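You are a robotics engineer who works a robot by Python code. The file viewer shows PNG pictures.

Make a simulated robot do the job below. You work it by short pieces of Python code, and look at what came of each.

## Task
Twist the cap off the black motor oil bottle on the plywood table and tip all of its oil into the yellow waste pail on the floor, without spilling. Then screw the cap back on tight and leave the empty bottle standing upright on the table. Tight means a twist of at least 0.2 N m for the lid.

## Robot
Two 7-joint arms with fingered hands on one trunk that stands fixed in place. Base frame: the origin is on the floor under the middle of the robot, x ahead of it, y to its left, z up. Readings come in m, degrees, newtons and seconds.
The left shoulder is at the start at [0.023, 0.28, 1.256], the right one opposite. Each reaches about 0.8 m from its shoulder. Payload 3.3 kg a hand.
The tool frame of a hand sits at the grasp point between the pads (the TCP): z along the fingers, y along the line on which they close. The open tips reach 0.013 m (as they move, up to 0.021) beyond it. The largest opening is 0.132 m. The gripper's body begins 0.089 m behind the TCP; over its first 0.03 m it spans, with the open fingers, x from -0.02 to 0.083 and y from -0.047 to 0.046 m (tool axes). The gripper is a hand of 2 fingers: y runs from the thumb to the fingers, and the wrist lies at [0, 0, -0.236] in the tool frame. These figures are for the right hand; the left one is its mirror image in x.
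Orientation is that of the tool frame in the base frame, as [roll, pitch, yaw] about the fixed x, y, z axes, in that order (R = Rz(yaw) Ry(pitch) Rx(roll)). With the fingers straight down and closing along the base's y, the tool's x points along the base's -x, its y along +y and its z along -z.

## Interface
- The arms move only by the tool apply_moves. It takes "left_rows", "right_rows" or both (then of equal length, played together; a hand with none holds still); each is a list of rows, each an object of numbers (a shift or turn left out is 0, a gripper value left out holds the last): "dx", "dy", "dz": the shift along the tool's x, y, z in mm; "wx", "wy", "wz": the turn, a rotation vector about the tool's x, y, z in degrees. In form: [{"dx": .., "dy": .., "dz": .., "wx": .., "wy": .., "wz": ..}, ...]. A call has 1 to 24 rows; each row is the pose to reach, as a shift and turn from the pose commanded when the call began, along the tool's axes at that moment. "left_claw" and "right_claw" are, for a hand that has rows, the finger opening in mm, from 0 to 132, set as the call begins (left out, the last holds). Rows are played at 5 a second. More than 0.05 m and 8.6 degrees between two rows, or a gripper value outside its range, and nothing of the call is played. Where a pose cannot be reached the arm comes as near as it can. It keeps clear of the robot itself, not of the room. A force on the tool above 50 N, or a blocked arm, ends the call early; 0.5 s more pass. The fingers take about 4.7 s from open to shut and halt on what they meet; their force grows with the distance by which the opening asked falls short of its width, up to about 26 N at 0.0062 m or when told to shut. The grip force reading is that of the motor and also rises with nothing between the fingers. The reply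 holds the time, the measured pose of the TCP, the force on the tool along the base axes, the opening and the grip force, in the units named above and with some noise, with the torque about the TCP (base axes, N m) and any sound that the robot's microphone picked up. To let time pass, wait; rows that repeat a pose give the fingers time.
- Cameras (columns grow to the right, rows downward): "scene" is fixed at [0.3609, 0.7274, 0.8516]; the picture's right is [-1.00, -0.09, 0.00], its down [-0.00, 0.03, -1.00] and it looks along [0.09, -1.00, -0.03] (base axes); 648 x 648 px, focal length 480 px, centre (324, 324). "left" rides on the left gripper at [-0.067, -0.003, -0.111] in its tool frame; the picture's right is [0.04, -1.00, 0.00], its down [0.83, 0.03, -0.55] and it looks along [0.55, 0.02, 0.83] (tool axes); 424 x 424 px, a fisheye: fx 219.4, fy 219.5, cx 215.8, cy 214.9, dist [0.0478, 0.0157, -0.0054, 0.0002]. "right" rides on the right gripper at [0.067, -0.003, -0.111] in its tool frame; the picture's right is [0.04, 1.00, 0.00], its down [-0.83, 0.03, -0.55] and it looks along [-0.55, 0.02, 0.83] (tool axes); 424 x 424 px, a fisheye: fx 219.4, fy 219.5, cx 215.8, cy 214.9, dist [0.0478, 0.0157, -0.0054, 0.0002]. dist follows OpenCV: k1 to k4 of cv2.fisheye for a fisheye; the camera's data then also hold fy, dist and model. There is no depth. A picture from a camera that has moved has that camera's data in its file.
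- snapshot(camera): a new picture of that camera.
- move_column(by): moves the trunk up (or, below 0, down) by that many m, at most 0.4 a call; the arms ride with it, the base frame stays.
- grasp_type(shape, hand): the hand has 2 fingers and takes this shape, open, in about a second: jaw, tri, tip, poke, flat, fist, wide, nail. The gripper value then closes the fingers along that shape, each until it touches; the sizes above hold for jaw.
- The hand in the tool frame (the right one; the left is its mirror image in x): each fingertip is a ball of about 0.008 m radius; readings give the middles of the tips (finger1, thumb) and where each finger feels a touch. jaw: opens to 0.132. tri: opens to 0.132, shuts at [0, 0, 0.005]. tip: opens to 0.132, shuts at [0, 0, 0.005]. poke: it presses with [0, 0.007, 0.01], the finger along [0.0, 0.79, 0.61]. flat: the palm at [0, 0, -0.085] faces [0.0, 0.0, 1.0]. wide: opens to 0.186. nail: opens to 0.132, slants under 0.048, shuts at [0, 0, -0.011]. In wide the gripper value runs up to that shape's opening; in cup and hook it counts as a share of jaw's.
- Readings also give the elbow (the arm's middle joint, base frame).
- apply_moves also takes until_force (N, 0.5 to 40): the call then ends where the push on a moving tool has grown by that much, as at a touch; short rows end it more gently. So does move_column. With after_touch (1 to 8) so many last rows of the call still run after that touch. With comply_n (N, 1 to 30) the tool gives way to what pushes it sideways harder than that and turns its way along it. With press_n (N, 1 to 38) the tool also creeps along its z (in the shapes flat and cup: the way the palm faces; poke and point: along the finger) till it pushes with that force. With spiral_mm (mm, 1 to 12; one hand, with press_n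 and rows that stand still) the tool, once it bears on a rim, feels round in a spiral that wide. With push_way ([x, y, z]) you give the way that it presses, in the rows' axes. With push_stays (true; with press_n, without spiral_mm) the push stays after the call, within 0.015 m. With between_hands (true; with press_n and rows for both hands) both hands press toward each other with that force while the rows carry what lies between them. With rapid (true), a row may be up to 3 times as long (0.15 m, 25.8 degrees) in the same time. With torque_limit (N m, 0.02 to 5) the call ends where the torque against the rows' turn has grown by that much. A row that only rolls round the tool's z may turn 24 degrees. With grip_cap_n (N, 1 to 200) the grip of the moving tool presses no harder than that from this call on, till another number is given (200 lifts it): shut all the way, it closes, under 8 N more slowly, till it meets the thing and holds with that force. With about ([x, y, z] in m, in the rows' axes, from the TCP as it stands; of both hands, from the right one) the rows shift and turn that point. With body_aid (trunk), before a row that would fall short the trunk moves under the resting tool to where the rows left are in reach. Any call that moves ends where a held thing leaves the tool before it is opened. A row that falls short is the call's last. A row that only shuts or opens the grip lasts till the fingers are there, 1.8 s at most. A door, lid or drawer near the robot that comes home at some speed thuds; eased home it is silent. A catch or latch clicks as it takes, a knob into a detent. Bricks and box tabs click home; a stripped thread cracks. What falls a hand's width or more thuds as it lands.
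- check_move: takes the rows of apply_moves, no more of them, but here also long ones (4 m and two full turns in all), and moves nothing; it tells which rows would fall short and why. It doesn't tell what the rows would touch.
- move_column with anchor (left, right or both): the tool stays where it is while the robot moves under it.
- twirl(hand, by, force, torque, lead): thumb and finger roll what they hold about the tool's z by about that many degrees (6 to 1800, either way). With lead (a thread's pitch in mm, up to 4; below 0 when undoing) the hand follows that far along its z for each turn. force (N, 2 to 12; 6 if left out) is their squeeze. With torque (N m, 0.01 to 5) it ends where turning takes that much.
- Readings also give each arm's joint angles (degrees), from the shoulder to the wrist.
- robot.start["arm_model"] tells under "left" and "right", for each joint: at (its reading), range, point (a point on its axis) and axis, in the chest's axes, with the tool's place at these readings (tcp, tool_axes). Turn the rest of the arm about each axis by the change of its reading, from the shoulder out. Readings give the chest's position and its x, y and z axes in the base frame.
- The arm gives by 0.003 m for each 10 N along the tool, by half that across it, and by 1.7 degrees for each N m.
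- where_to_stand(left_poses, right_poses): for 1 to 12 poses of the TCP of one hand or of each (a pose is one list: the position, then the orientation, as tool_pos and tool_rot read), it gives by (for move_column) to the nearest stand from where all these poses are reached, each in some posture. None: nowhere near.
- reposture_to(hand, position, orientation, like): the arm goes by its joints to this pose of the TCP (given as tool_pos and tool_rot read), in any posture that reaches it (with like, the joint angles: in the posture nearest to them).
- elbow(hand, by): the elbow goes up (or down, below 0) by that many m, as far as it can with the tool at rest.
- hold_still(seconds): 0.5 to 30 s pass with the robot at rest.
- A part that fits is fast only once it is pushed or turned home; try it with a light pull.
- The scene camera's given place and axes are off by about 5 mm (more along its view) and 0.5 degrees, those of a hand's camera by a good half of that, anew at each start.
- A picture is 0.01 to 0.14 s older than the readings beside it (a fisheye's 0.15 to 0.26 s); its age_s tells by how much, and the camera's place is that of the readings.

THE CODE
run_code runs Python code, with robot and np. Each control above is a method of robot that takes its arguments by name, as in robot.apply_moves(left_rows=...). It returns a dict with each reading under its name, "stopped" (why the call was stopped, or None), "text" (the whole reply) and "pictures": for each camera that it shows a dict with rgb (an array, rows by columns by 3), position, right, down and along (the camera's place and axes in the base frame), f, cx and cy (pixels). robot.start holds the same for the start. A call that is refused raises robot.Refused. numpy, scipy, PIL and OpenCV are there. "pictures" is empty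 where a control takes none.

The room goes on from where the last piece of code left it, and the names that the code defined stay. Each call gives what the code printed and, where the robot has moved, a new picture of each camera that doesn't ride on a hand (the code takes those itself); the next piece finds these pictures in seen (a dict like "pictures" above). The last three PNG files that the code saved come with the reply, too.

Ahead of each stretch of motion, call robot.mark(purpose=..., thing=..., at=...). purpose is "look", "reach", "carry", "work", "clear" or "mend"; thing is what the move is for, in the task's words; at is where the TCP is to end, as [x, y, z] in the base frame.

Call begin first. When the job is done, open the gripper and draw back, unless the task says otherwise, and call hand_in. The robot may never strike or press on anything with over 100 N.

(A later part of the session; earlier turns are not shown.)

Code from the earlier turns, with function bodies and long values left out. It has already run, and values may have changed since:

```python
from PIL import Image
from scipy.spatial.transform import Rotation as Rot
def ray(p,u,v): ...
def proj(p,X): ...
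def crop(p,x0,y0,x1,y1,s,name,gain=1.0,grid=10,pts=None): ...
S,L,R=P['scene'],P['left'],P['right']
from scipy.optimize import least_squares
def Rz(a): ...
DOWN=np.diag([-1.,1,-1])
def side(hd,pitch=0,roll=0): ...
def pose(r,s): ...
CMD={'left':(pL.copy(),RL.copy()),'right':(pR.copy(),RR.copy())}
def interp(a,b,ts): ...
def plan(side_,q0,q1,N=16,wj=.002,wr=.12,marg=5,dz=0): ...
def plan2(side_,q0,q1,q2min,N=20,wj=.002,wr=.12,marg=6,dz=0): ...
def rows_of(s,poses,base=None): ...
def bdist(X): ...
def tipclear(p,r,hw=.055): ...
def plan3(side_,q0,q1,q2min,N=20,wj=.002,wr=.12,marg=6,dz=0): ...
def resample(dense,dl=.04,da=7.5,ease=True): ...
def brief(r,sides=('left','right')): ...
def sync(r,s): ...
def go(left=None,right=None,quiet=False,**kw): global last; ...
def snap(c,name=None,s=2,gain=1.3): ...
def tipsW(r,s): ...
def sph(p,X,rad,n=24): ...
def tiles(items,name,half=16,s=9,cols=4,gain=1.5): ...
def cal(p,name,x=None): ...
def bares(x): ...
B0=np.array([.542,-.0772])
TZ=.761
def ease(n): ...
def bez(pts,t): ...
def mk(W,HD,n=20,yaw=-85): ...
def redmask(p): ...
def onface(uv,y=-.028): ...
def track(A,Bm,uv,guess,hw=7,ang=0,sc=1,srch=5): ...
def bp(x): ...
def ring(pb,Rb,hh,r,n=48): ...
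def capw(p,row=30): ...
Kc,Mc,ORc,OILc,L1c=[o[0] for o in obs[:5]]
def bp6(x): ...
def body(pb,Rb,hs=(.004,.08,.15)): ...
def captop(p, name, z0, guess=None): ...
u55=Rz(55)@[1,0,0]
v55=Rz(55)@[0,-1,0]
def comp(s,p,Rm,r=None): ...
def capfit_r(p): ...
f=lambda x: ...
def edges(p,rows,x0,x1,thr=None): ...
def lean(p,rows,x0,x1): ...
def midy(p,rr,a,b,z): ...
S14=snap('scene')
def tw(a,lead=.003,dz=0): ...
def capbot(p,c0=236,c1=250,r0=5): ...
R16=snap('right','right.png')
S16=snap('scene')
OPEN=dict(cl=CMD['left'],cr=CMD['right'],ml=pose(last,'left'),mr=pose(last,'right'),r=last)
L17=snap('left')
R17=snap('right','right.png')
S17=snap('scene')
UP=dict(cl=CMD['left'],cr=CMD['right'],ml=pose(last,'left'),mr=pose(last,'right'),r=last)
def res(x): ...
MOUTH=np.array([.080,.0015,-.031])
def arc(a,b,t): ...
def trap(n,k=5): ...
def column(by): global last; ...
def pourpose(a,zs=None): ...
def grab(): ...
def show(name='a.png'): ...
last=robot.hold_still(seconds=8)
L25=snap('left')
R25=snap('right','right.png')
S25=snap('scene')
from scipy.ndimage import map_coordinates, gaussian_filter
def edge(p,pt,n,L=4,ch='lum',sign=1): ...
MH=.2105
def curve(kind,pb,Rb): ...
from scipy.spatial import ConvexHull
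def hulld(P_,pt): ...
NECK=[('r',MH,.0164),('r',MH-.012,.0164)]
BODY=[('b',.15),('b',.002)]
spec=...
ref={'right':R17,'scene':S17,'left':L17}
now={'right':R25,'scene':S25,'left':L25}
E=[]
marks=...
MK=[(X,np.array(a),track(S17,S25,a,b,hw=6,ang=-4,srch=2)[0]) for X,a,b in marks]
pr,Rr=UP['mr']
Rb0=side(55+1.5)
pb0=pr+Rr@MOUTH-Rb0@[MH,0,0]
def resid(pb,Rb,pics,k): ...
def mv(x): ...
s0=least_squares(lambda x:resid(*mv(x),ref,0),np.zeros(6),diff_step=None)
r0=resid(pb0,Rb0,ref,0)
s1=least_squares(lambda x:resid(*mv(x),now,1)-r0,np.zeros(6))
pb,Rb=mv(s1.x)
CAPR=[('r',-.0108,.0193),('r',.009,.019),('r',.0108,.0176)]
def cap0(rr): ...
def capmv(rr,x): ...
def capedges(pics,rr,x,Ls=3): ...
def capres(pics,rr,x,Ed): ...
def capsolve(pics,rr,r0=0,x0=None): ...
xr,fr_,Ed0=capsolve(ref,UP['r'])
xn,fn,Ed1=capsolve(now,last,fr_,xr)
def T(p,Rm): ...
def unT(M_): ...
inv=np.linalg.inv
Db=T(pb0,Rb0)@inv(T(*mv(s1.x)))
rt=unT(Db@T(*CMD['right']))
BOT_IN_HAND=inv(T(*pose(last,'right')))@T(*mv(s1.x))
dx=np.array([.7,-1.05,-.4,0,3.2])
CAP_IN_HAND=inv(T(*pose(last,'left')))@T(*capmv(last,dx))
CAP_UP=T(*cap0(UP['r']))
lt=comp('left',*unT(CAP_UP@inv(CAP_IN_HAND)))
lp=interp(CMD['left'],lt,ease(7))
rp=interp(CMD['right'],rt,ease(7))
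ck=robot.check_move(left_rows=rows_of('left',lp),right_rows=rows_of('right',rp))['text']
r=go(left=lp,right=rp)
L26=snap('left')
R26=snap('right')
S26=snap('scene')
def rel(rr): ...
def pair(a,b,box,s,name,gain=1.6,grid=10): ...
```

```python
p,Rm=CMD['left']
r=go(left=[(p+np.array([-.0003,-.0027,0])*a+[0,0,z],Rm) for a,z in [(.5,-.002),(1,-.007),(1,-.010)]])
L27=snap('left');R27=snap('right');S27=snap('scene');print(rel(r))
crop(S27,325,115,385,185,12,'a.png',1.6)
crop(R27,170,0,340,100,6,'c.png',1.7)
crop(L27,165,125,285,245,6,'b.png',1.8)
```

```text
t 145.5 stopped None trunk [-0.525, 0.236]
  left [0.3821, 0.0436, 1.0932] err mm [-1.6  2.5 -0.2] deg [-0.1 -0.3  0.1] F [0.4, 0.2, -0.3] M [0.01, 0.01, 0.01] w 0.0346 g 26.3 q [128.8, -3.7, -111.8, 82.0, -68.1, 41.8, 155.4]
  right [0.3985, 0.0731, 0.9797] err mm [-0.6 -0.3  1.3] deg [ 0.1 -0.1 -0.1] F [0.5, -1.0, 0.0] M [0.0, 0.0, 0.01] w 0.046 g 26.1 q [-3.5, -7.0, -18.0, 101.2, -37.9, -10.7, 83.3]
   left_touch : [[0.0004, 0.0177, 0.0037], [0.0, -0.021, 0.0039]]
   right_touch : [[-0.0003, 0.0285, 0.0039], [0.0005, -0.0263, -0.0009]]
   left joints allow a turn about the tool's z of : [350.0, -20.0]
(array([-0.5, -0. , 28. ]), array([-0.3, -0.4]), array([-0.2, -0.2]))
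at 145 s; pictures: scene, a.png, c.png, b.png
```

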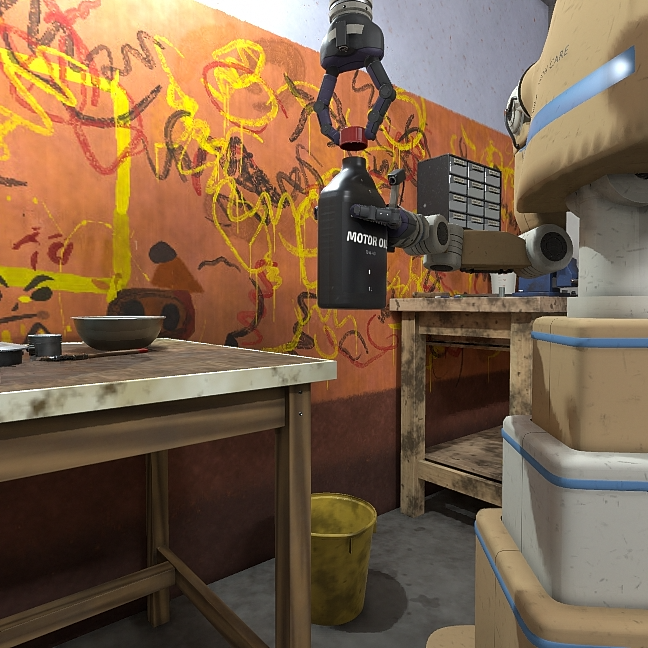

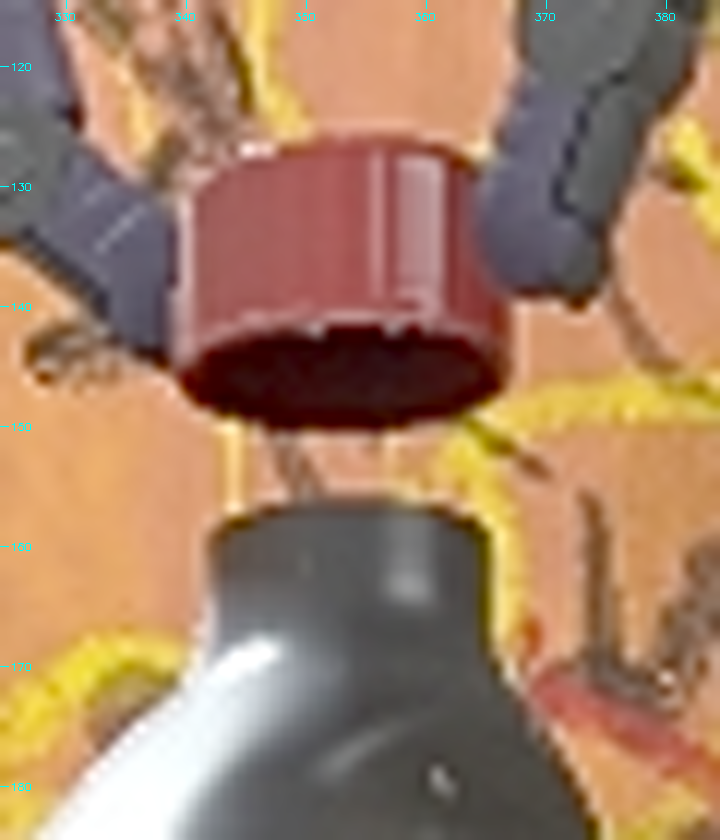

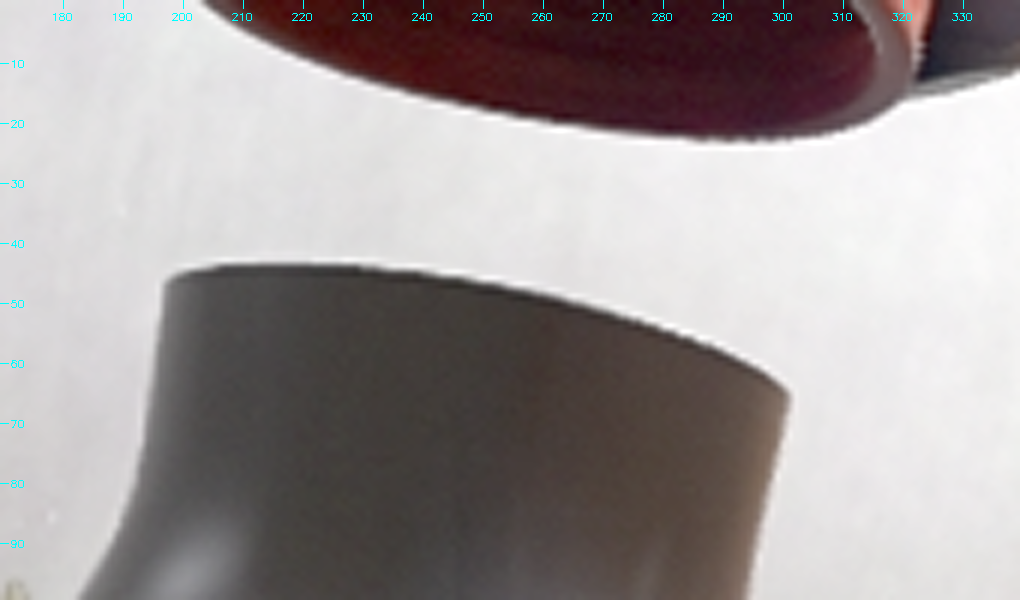

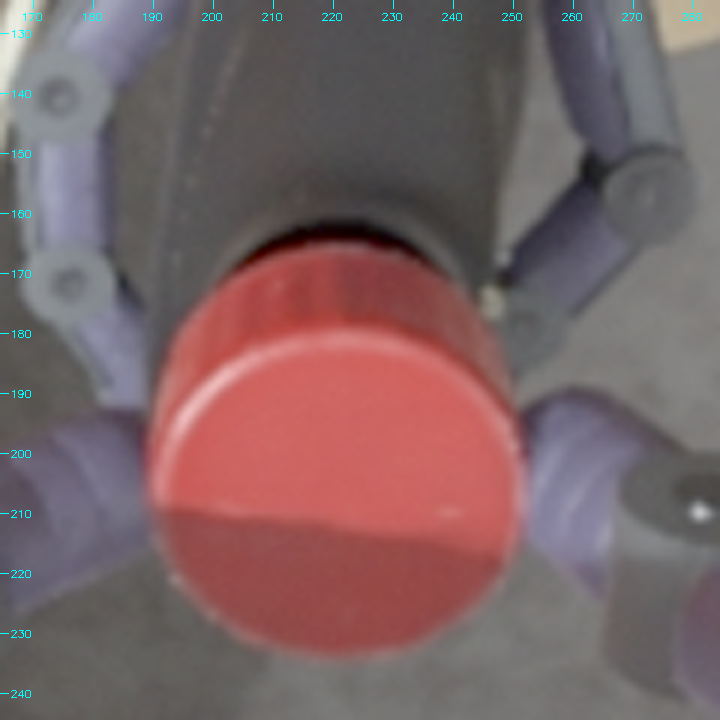

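```python
def ringfit(p,pts,rings,c0,tilt=False):
    pc=cal(p,'right');E_=[edge(p,a,n,2.5,'g') for a,n in pts]
    def f(x):
        Rm=Rot.from_rotvec(np.radians([x[3],x[4],0])).as_matrix()@Rb0
        # work on a pinhole plane, where hulls are convex
        A_=np.stack([v55,[0,0,1.],u55]);X=(np.vstack([ring(x[:3]/1000,Rm,h_,r_,360) for h_,r_ in rings])-pc['position'])@A_.T
        eq=ConvexHull(X[:,:2]/X[:,2:]).equations;D=np.array([A_@ray(pc,*e)[1] for e in E_]);D=D[:,:2]/D[:,2:]
        return np.r_[240*(D@eq[:,:2].T+eq[:,2]).max(1),x[3:]*(.05 if tilt else 5)]
    s=least_squares(f,np.r_[c0*1000,0,0]);return s.x,s.fun[:-2].round(1)
npts=[((196.7,52),(-1,0)),((195.6,62),(-1,0)),((208,43.8),(0,-1)),((225,43.5),(0,-1)),((250,46.5),(.1,-1)),((270,51),(.3,-1)),((290,58),(.4,-1)),((300,72),(1,.2)),((297.5,82),(1,.2))]
cpts=[((210,5),(-.5,1)),((222,10.5),(-.4,1)),((240,15.7),(-.2,1)),((260,19.7),(-.1,1)),((280,22.3),(0,1)),((300,22.7),(0,1)),((312,20.7),(.3,1))]
n_=ringfit(R27,npts,[(0,.0166),(-.014,.0166)],np.array([.38,.043,1.058]));print(n_)
for t in (False,True): c_=ringfit(R27,cpts,[(0,.0193),(.02,.019)],np.array([.38,.043,1.076]),t);print(c_,c_[0]-n_[0])
# same fit on the picture taken when the cap had just come free, and on the bare neck
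n0=ringfit(R17,[((165.5,56),(-1,0)),((165.5,66),(-1,0)),((180,45),(-.2,-1)),((200,43),(0,-1)),((220,42.7),(0,-1)),((240,44.3),(.1,-1)),((258,48),(.3,-1)),((269.3,60),(1,0)),((268.5,70),(1,0))],[(0,.0166),(-.014,.0166)],np.array([.38,.043,1.058]));print(n0)
c0=ringfit(R16,[((155.5,50),(-1,0)),((155,57),(-1,0)),((277,61),(1,0))],[(0,.0193),(.02,.019)],n0[0][:3]/1000-[0,0,.003]);print(c0,c0[0]-n0[0])
for S_ in (S16,S17,S27):
    vc=159 if S_ is S16 else (137 if S_ is S17 else 144.5)
    print('cap right edge',edge(S_,(367,vc),(1,0),2.5,'g')[0],'neck',edge(S_,(342,165),(-1,0),2.5,'red')[0],edge(S_,(365,165),(1,0),2.5,'red')[0])
```

```text
(array([ 377.948,   41.539, 1057.124,    0.015,    0.01 ]), array([-0.1, -0. ,  0.4,  0.1, -0.2, -0.2, -0. ,  0.2, -0.1]))
(array([ 376.792,   39.321, 1075.507,    0.003,    0.001]), array([ 0.1, -0. , -0.1, -0.1,  0. ,  0.3, -0.1])) [-1.156 -2.218 18.383 -0.013 -0.009]
(array([ 379.641,   42.864, 1076.39 ,    1.783,   -0.932]), array([ 0., -0.,  0., -0., -0.,  0., -0.])) [ 1.692  1.325 19.266  1.768 -0.943]
(array([ 378.222,   42.173, 1057.286,   -0.006,   -0.01 ]), array([ 0. ,  0. , -0.1, -0.2,  0.1,  0. ,  0.2, -0.1,  0. ]))
(array([ 377.772,   42.084, 1054.854,    0.   ,    0.001]), array([-0.3,  0.3,  0. ])) [-0.45  -0.09  -2.432  0.007  0.011]
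cap right edge 367.3 neck 341.7 365.4
cap right edge 367.4 neck 341.7 365.3
cap right edge 367.1 neck 342.5 365.5
at 145 s; pictures: none, as the robot has not moved
```

```python
p,Rm=CMD['left'];OFFL=(CMD['left'][0]-pose(last,'left')[0]);PRE=CMD['left']
p2=p+[-.0008,-.0006,0]
zs=[0,-.0015,-.003,-.005,-.0075,-.010,-.0125,-.015,-.017,-.0185,-.0195,-.0205,-.0213,-.022,-.0227]
r=go(left=[(p2+[0,0,z],Rm) for z in zs],until_force=3)
print(rel(r));print(r['text'][:300])
L28=snap('left');R28=snap('right');S28=snap('scene')
pair(S16,S28,(325,125,385,195),9,'a.png')
pair(R16,R28,(140,0,340,110),3,'c.png',1.7,20)
crop(L28,165,125,285,245,6,'b.png',1.8)
```

```text
t 148.9 stopped None trunk [-0.525, 0.236]
  left [0.3814, 0.0416, 1.0713] err mm [-1.5  1.1  0.6] deg [-0.1 -0.4  0.1] F [-0.1, 0.0, 1.5] M [0.01, -0.01, 0.03] w 0.0349 g 26.0 q [125.7, -3.2, -111.5, 83.9, -67.2, 37.9, 157.1]
  right [0.3974, 0.0733, 0.9769] err mm [-1.7 -0.1 -1.5] deg [ 0.2 -0.  -0. ] F [0.7, -0.6, -1.3] M [0.06, 0.0, 0.0] w 0.0455 g 25.8 q [-3.5, -7.0, -18.0, 101.2, -37.9, -10.6, 83.3]
   left_touch : [[0.0003, 0.0171, 0.0039], [0.0006, -0.0204, 0.0045]]
   right_touch : [[0.0002, 0.0284, 0.0034], [-0.0009, -0.0254, -0.0013]]
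   left joints allow a turn about the tool's z of : [350.0, -20.0]
(array([-0.3, -2.1,  9. ]), array([-0.4, -0.4]), array([-0.2, -0.3]))
t: 148.9
left_tool_pos: [0.3814, 0.0416, 1.0713]
left_tool_rot: [179.8, 2.7, 68.2]
left_wrist_force: [-0.1, 0.0, 1.5]
left_moment: [0.01, -0.01, 0.03]
left_width: 0.0349
left_grasp_force: 26.0
left_shape: jaw
left_fingertips: [[0.0002, 0.0231, 0.0045], [-0.0002, -0.0253, 0.0042]]
left_touch: [[0.000
at 149 s; pictures: scene, a.png, c.png, b.png
```

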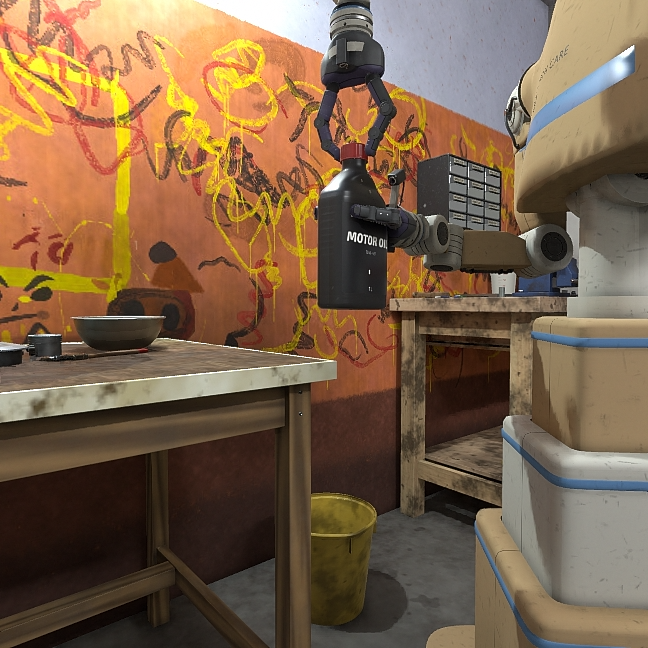

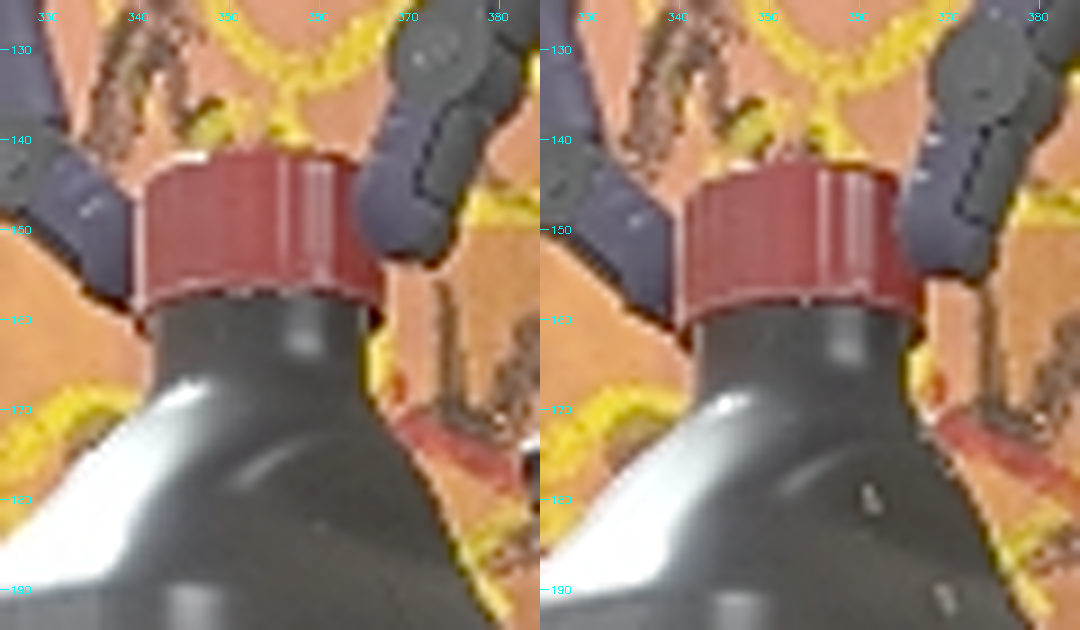

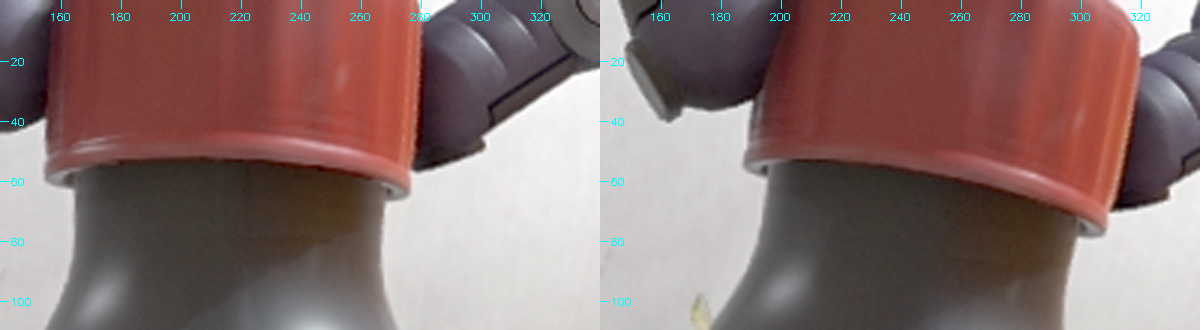

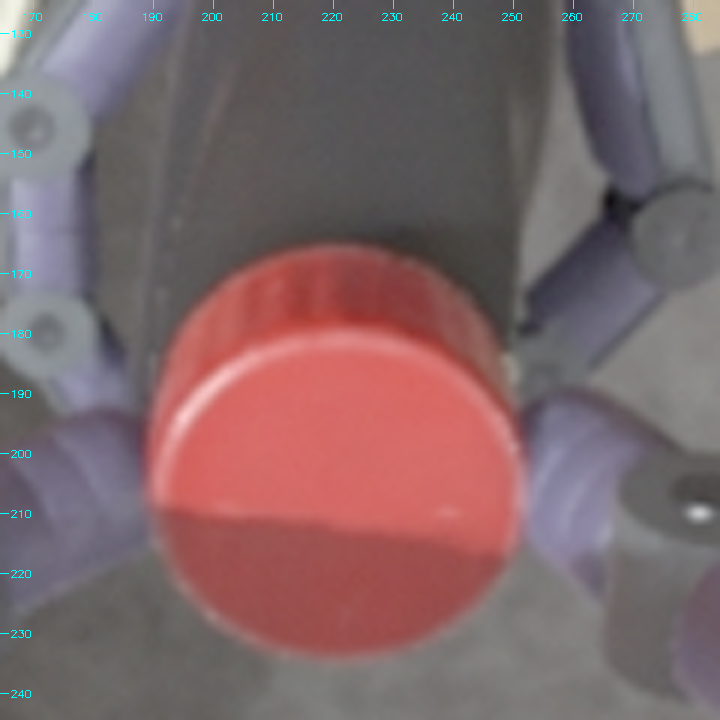

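```python
SEAT=CMD['left'];cc=(T(*SEAT)@CAP_IN_HAND)[:3,3]
def sc(a,lead=.0035):
    Q=Rz(-a);return cc+Q@(SEAT[0]-cc)-[0,0,lead*min(a,320)/360+.0004*min(1,a/10)],Q@SEAT[1]
angs=np.cumsum(np.r_[3,6,[8.3]*22])
print(robot.check_move(left_rows=rows_of('left',[sc(a) for a in np.arange(15,346,15)]))['text'])
robot.mark(purpose='work',thing='cap of the oil bottle',at=(pose(last,'left')[0]-[0,0,.003]).tolist())
r=go(left=[sc(a) for a in angs],torque_limit=.3);A=angs[-1]
L29=snap('left');R29=snap('right');S29=snap('scene');print(A,capbot(R28),capbot(R29),rel(r))
pair(S14,S29,(325,125,385,195),9,'a.png')
pair(R28,R29,(140,0,340,110),3,'c.png',1.7,20)
crop(L29,165,125,285,245,6,'b.png',1.8)
```

```text
every row is in reach
left fingertips at the last pose, as now bent (base frame): [[0.404, 0.039, 1.063], [0.355, 0.045, 1.063]]
t 154.2 stopped None trunk [-0.525, 0.236]
  left [0.3792, 0.044, 1.0678] err mm [-2.2  1.8 -0.7] deg [-0.2  0.2 -0.2] F [-1.7, -1.2, 0.7] M [0.06, 0.07, 0.03] w 0.0356 g 26.5 q [136.8, -10.6, -126.9, 88.5, -46.8, 45.0, -22.4]
  right [0.3979, 0.0736, 0.9768] err mm [-1.2  0.2 -1.6] deg [ 0.   0.1 -0.3] F [1.0, 1.1, -0.2] M [-0.14, 0.01, -0.04] w 0.0454 g 25.5 q [-3.4, -7.1, -18.1, 101.2, -37.8, -10.9, 83.3]
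   left_touch : [[-0.0001, 0.0177, 0.0048], [-0.0002, -0.02, 0.004]]
   right_touch : [[-0.0005, 0.0279, 0.0028], [-0.0003, -0.0261, -0.0014]]
   left joints allow a turn about the tool's z of : [110.0, -210.0]
191.60000000000005 54.97674418604651 63.44094488188976 (array([-1.5, -2. ,  5.5]), array([0.3, 0.6]), array([-0.1, -0.2]))
at 154 s; pictures: scene, a.png, c.png, b.png
```

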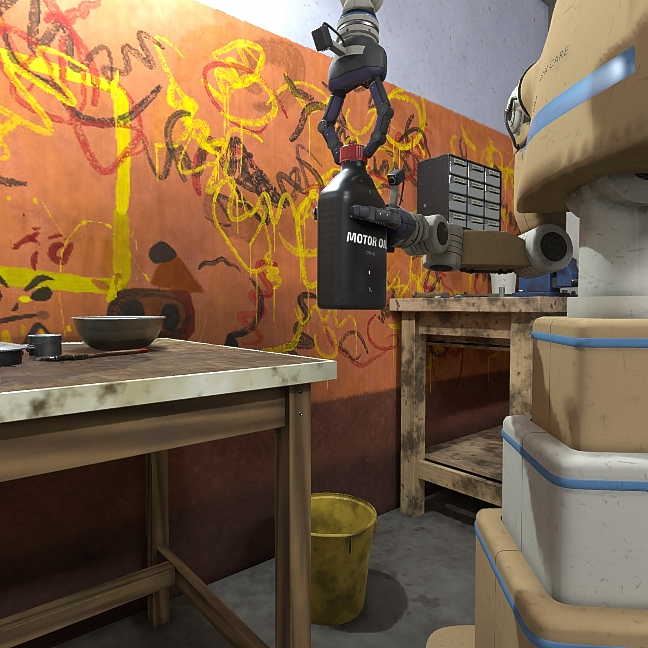

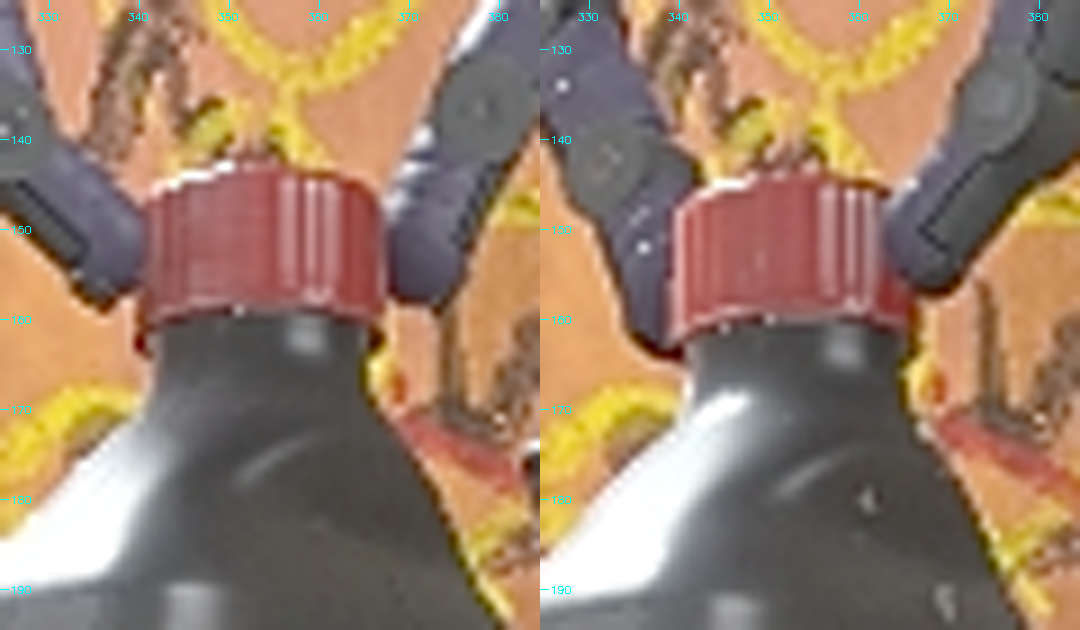

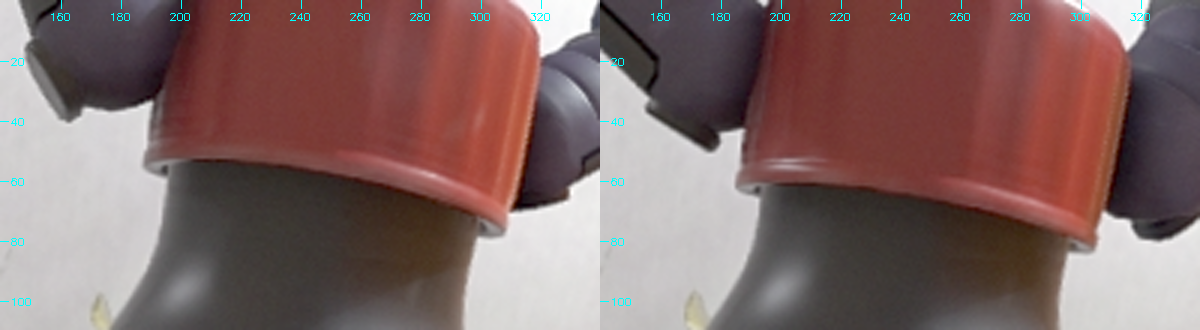

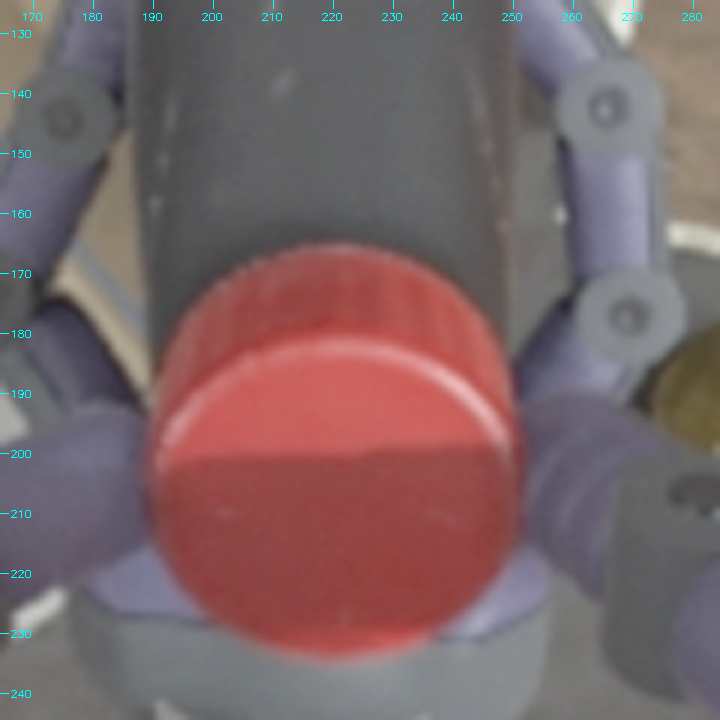

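```python
angs=A+np.cumsum(np.r_[5,8,8,8,8,7,6,5,[3.5]*16])
r=go(left=[sc(a) for a in angs],torque_limit=.35);A=angs[-1]
def turned(rr): 
    M_=pose(rr,'left')[1]@SEAT[1].T;return (-np.degrees(np.arctan2(M_[1,0],M_[0,0])))%360
L30=snap('left');R30=snap('right');S30=snap('scene');print(A,turned(r),capbot(R30),rel(r))
pair(S14,S30,(305,125,405,315),5,'a.png')
pair(R29,R30,(100,0,340,360),2,'c.png',1.7,20)
pair(L29,L30,(165,125,285,245),5,'b.png',1.8)
```

```text
t 159.6 stopped stopped in row 18 (left hand): the torque grew by the amount asked; the commanded pose is now the measured one trunk [-0.525, 0.236]
  left [0.3809, 0.0446, 1.0677] err mm [-2.2  3.   0.3] deg [ 0.4 -0.1 27.2] F [-1.0, -0.6, 0.0] M [0.03, -0.02, 0.27] w 0.0359 g 26.4 q [137.8, -7.7, -128.2, 92.4, -41.4, 41.9, -103.3]
  right [0.3987, 0.0731, 0.9785] err mm [-0.4 -0.3  0.1] deg [-0.   0.4 -1.2] F [1.7, 0.5, 0.5] M [-0.1, 0.1, -0.28] w 0.0454 g 25.6 q [-4.3, -7.7, -18.1, 101.8, -36.7, -11.6, 82.7]
   left_touch : [[-0.0018, 0.0198, 0.0042], [0.0004, -0.0216, 0.0041]]
   right_touch : [[-0.0006, 0.03, 0.0031], [0.001, -0.0258, -0.001]]
   left joints allow a turn about the tool's z of : [80.0, -290.0]
   stopped in row 18 (left hand) : the torque grew by the amount asked; the commanded pose is now the measured one
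302.6 275.39275306545517 62.96875 (array([-2.2, -1. ,  3.5]), array([ 0.5, -0.5]), array([ 0.3, -0.1]))
at 160 s; pictures: scene, a.png, c.png, b.png
```

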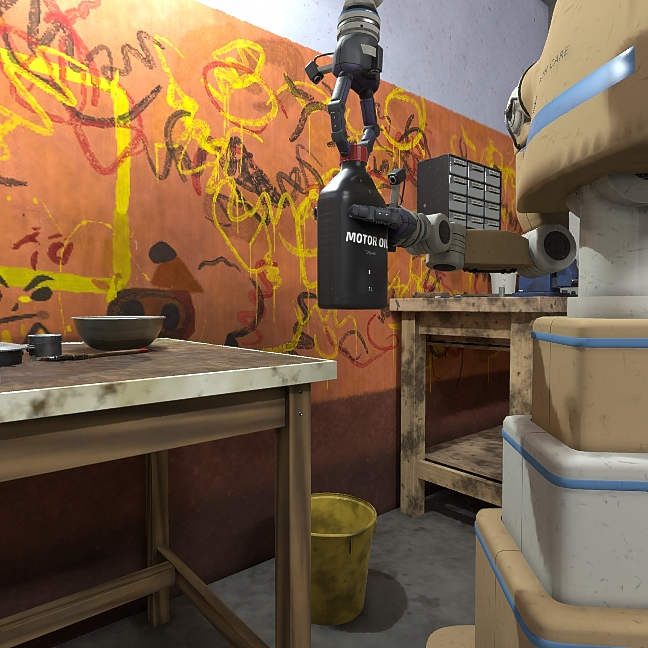

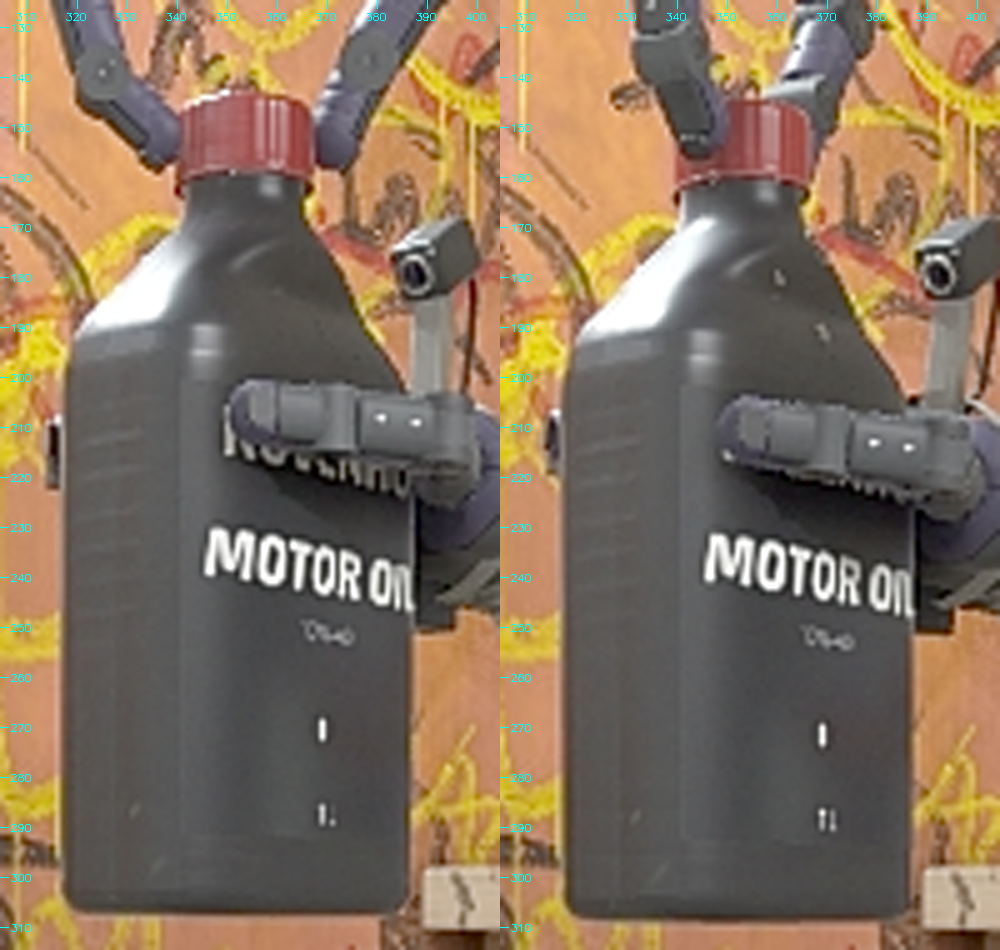

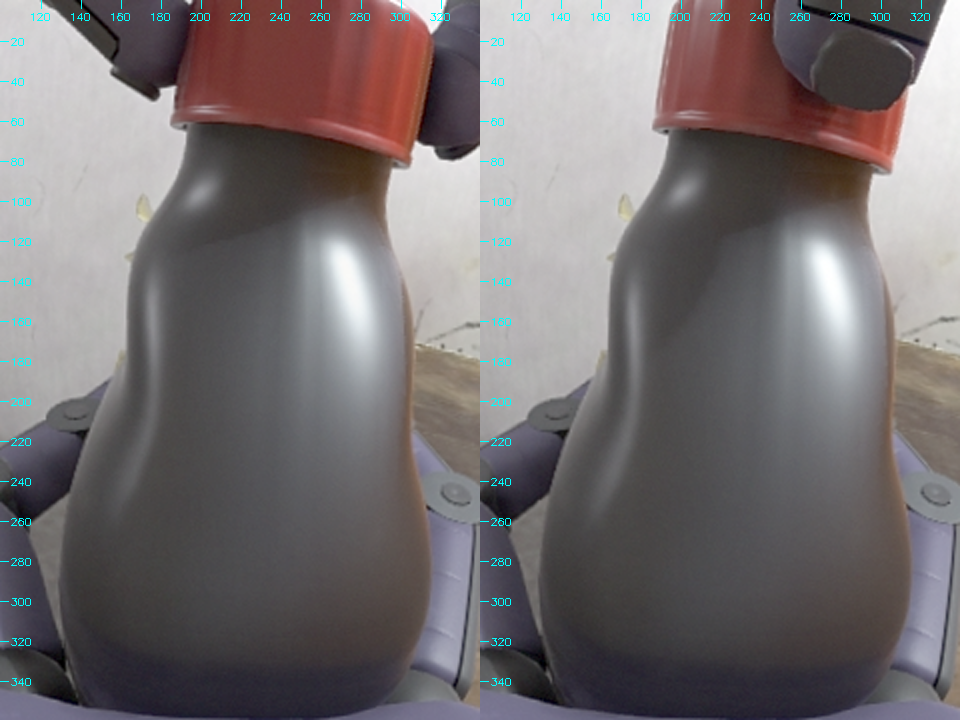

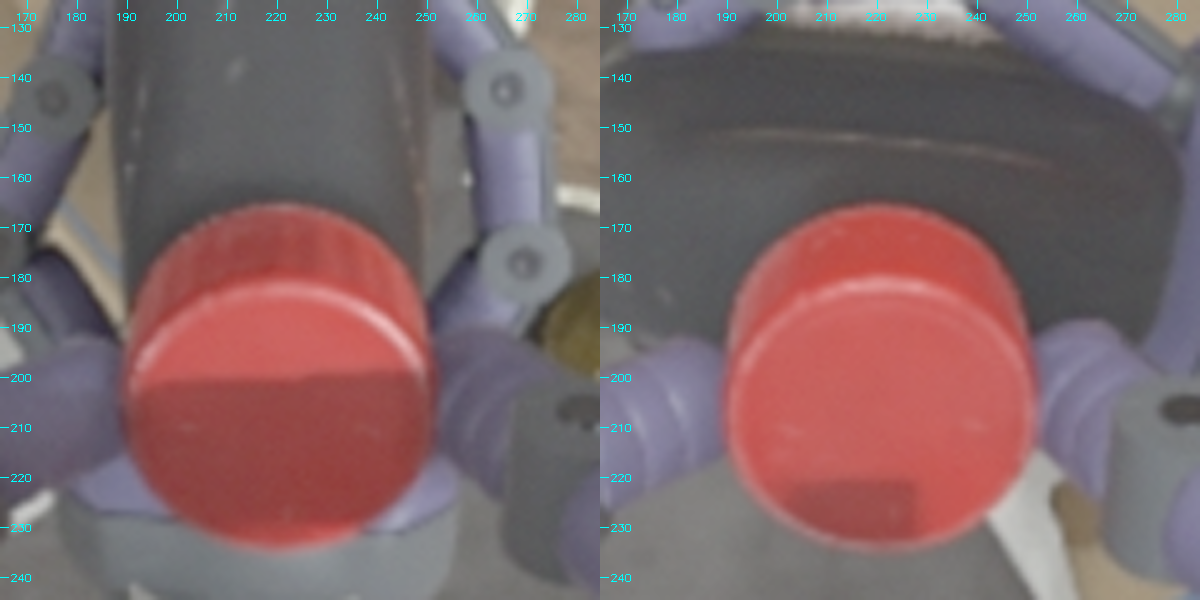

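```python
b=CMD['left'];c2=(T(*b)@CAP_IN_HAND)[:3,3]
r=go(left=[(c2+Rz(-a)@(b[0]-c2),Rz(-a)@b[1]) for a in [.8,1.6,2.4,3.2,4.0]],torque_limit=.17)
print(turned(r))
L31=snap('left');R31=snap('right');S31=snap('scene')
pair(R30,R31,(100,0,340,360),2,'c.png',1.7,20)
pair(L30,L31,(165,125,285,245),5,'b.png',1.8)
```

```text
t 161.0 stopped stopped in row 4 (left hand): the torque grew by the amount asked; the commanded pose is now the measured one trunk [-0.525, 0.236]
  left [0.3814, 0.0431, 1.0686] err mm [ 0.5 -1.4  0.9] deg [-0.1 -0.   2.3] F [-0.5, 0.5, 1.2] M [0.07, -0.03, 0.35] w 0.036 g 25.9 q [137.7, -7.9, -128.4, 92.2, -40.9, 42.1, -104.9]
  right [0.3996, 0.0712, 0.9772] err mm [ 0.5 -2.2 -1.2] deg [ 0.1  0.7 -2.1] F [0.8, -0.8, -0.1] M [0.0, 0.09, -0.36] w 0.0454 g 25.9 q [-4.9, -8.1, -18.2, 102.1, -35.9, -11.8, 82.1]
   left_touch : [[-0.0011, 0.0184, 0.0041], [0.0009, -0.0209, 0.0042]]
   right_touch : [[-0.0004, 0.0296, 0.0018], [-0.0005, -0.0253, -0.0007]]
   left joints allow a turn about the tool's z of : [80.0, -290.0]
   stopped in row 4 (left hand) : the torque grew by the amount asked; the commanded pose is now the measured one
277.0968389176609
at 161 s; pictures: scene, c.png, b.png
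```

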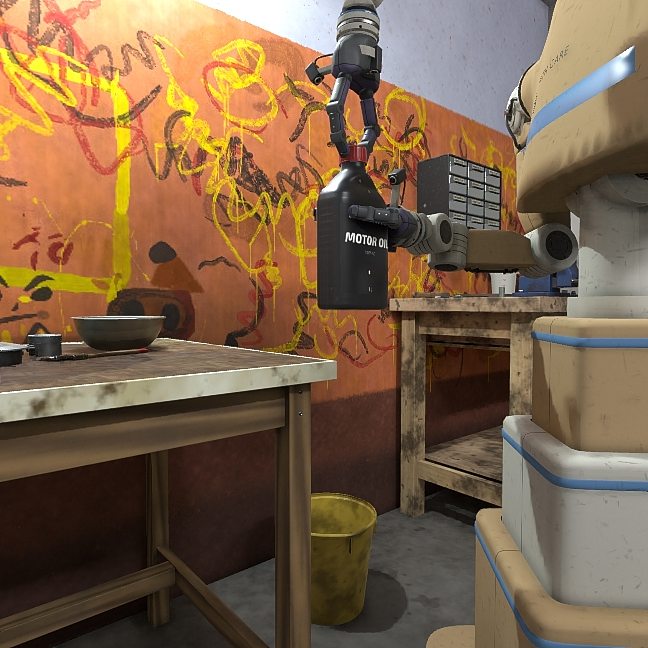

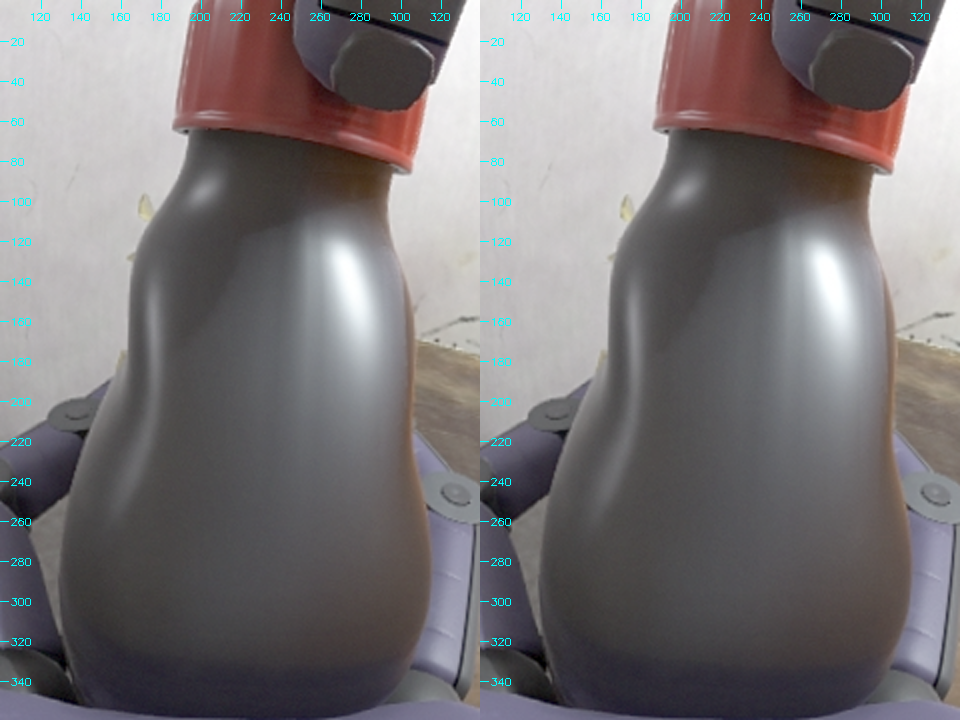

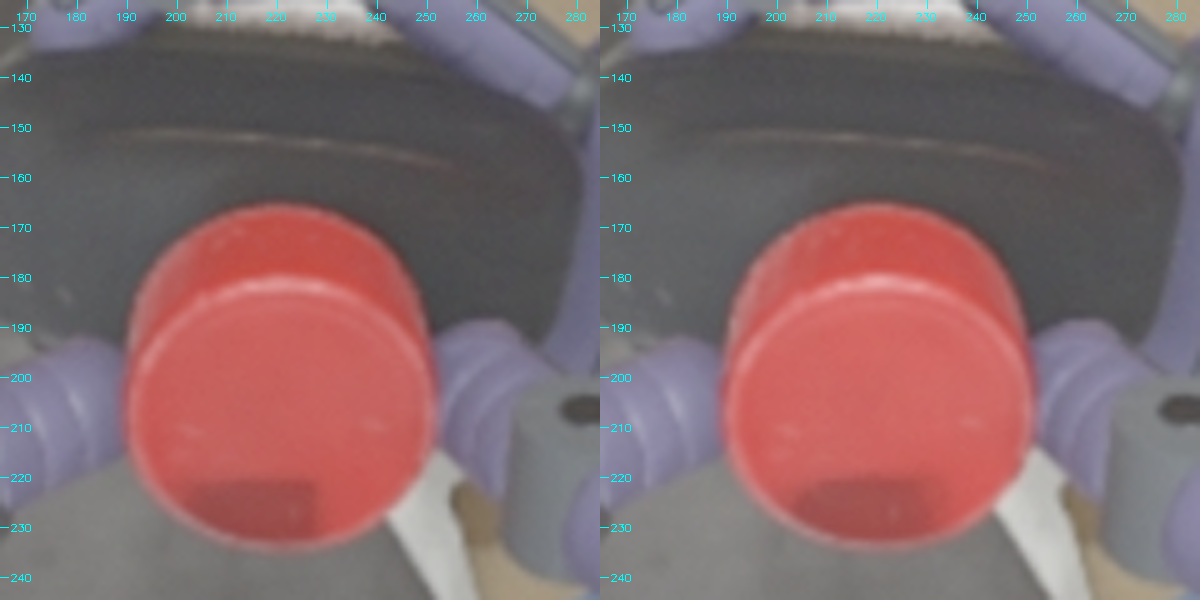

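```python
l0=CMD['left']
robot.mark(purpose='clear',thing='cap of the oil bottle',at=(l0[0]+[0,0,.05]).tolist())
r=go(left=[(l0[0]+[0,0,z],l0[1]) for z in [.0001,.0002,.0003,.001,.006,.018,.034,.046,.05]],left_claw=70)
assert r['left_width']>.06 and not r['stopped']
PLACE=unT(T(np.r_[B0,TZ],side(28))@inv(BOT_IN_HAND))
tg=comp('right',PLACE[0]+[0,0,.010],PLACE[1]);p1=CMD['right'][0]
ts=ease(18)
rp=[(bez([p1,np.r_[p1[:2]*.5+tg[0][:2]*.5,p1[2]],tg[0]+[0,0,.06],tg[0]],t),interp(CMD['right'],tg,[min(1,t*1.1)])[0][1]) for t in ts]
lp=interp(CMD['left'],(np.array([.34,.13,1.16]),Rz(-25)@DOWN),ts)
ck=robot.check_move(left_rows=rows_of('left',lp),right_rows=rows_of('right',rp))['text'];print(ck,PLACE[0])
if ck.startswith('every'):
    robot.mark(purpose='carry',thing='empty oil bottle onto the plywood table',at=PLACE[0].tolist())
    r=go(left=lp,right=rp)
    R32=snap('right','right.png');S32=snap('scene')
    pair(S,S32,(210,205,320,375),6,'a.png')
```

```text
t 163.9 stopped None trunk [-0.525, 0.236]
  left [0.3827, 0.0436, 1.1169] err mm [ 1.3  0.5 -1.7] deg [ 0.  -0.  -0.7] F [0.9, -1.4, 0.5] M [0.0, -0.02, -0.01] w 0.0697 g 0.2 q [143.5, -7.6, -127.8, 88.5, -42.5, 50.5, -108.1]
  right [0.3994, 0.0713, 0.9769] err mm [ 0.3 -2.1 -1.5] deg [ 0.1  0.5 -1.6] F [0.4, -0.4, 0.0] M [0.01, -0.02, -0.01] w 0.0454 g 26.1 q [-4.4, -7.7, -18.1, 101.7, -36.6, -11.4, 82.6]
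   right_touch : [[-0.0001, 0.029, 0.0024], [-0.0002, -0.0262, -0.0013]]
   left joints allow a turn about the tool's z of : [80.0, -300.0]
every row is in reach
left fingertips at the last pose, as now bent (base frame): [[0.36, 0.17, 1.153], [0.322, 0.091, 1.153]]
right fingertips at the last pose, as now bent (base frame): [[0.584, -0.089, 0.904], [0.556, -0.035, 0.897]] [ 0.57  -0.06   0.892]
t 168.0 stopped None trunk [-0.525, 0.236]
  left [0.3412, 0.132, 1.1588] err mm [ 1.2  2.  -1.2] deg [-0.1 -0.3 -0.6] F [-0.1, 0.1, -0.3] M [-0.02, 0.0, 0.02] w 0.0697 g 0.1 q [150.6, 9.5, -122.7, 103.8, -54.6, 51.8, -111.7]
  right [0.5656, -0.0621, 0.9011] err mm [-4.  -4.2 -2.2] deg [-0.1  0.3 -1.3] F [0.4, -0.5, 0.2] M [0.02, -0.02, -0.01] w 0.0454 g 25.6 q [10.9, -8.7, -5.7, 69.4, -19.6, 7.9, 73.4]
   right_touch : [[-0.0002, 0.0278, 0.0036], [0.0002, -0.0263, -0.0006]]
   left joints allow a turn about the tool's z of : [70.0, -290.0]
   right joints allow a turn about the tool's z of : [0.0, -340.0]
at 168 s; pictures: scene, right.png, a.png
```

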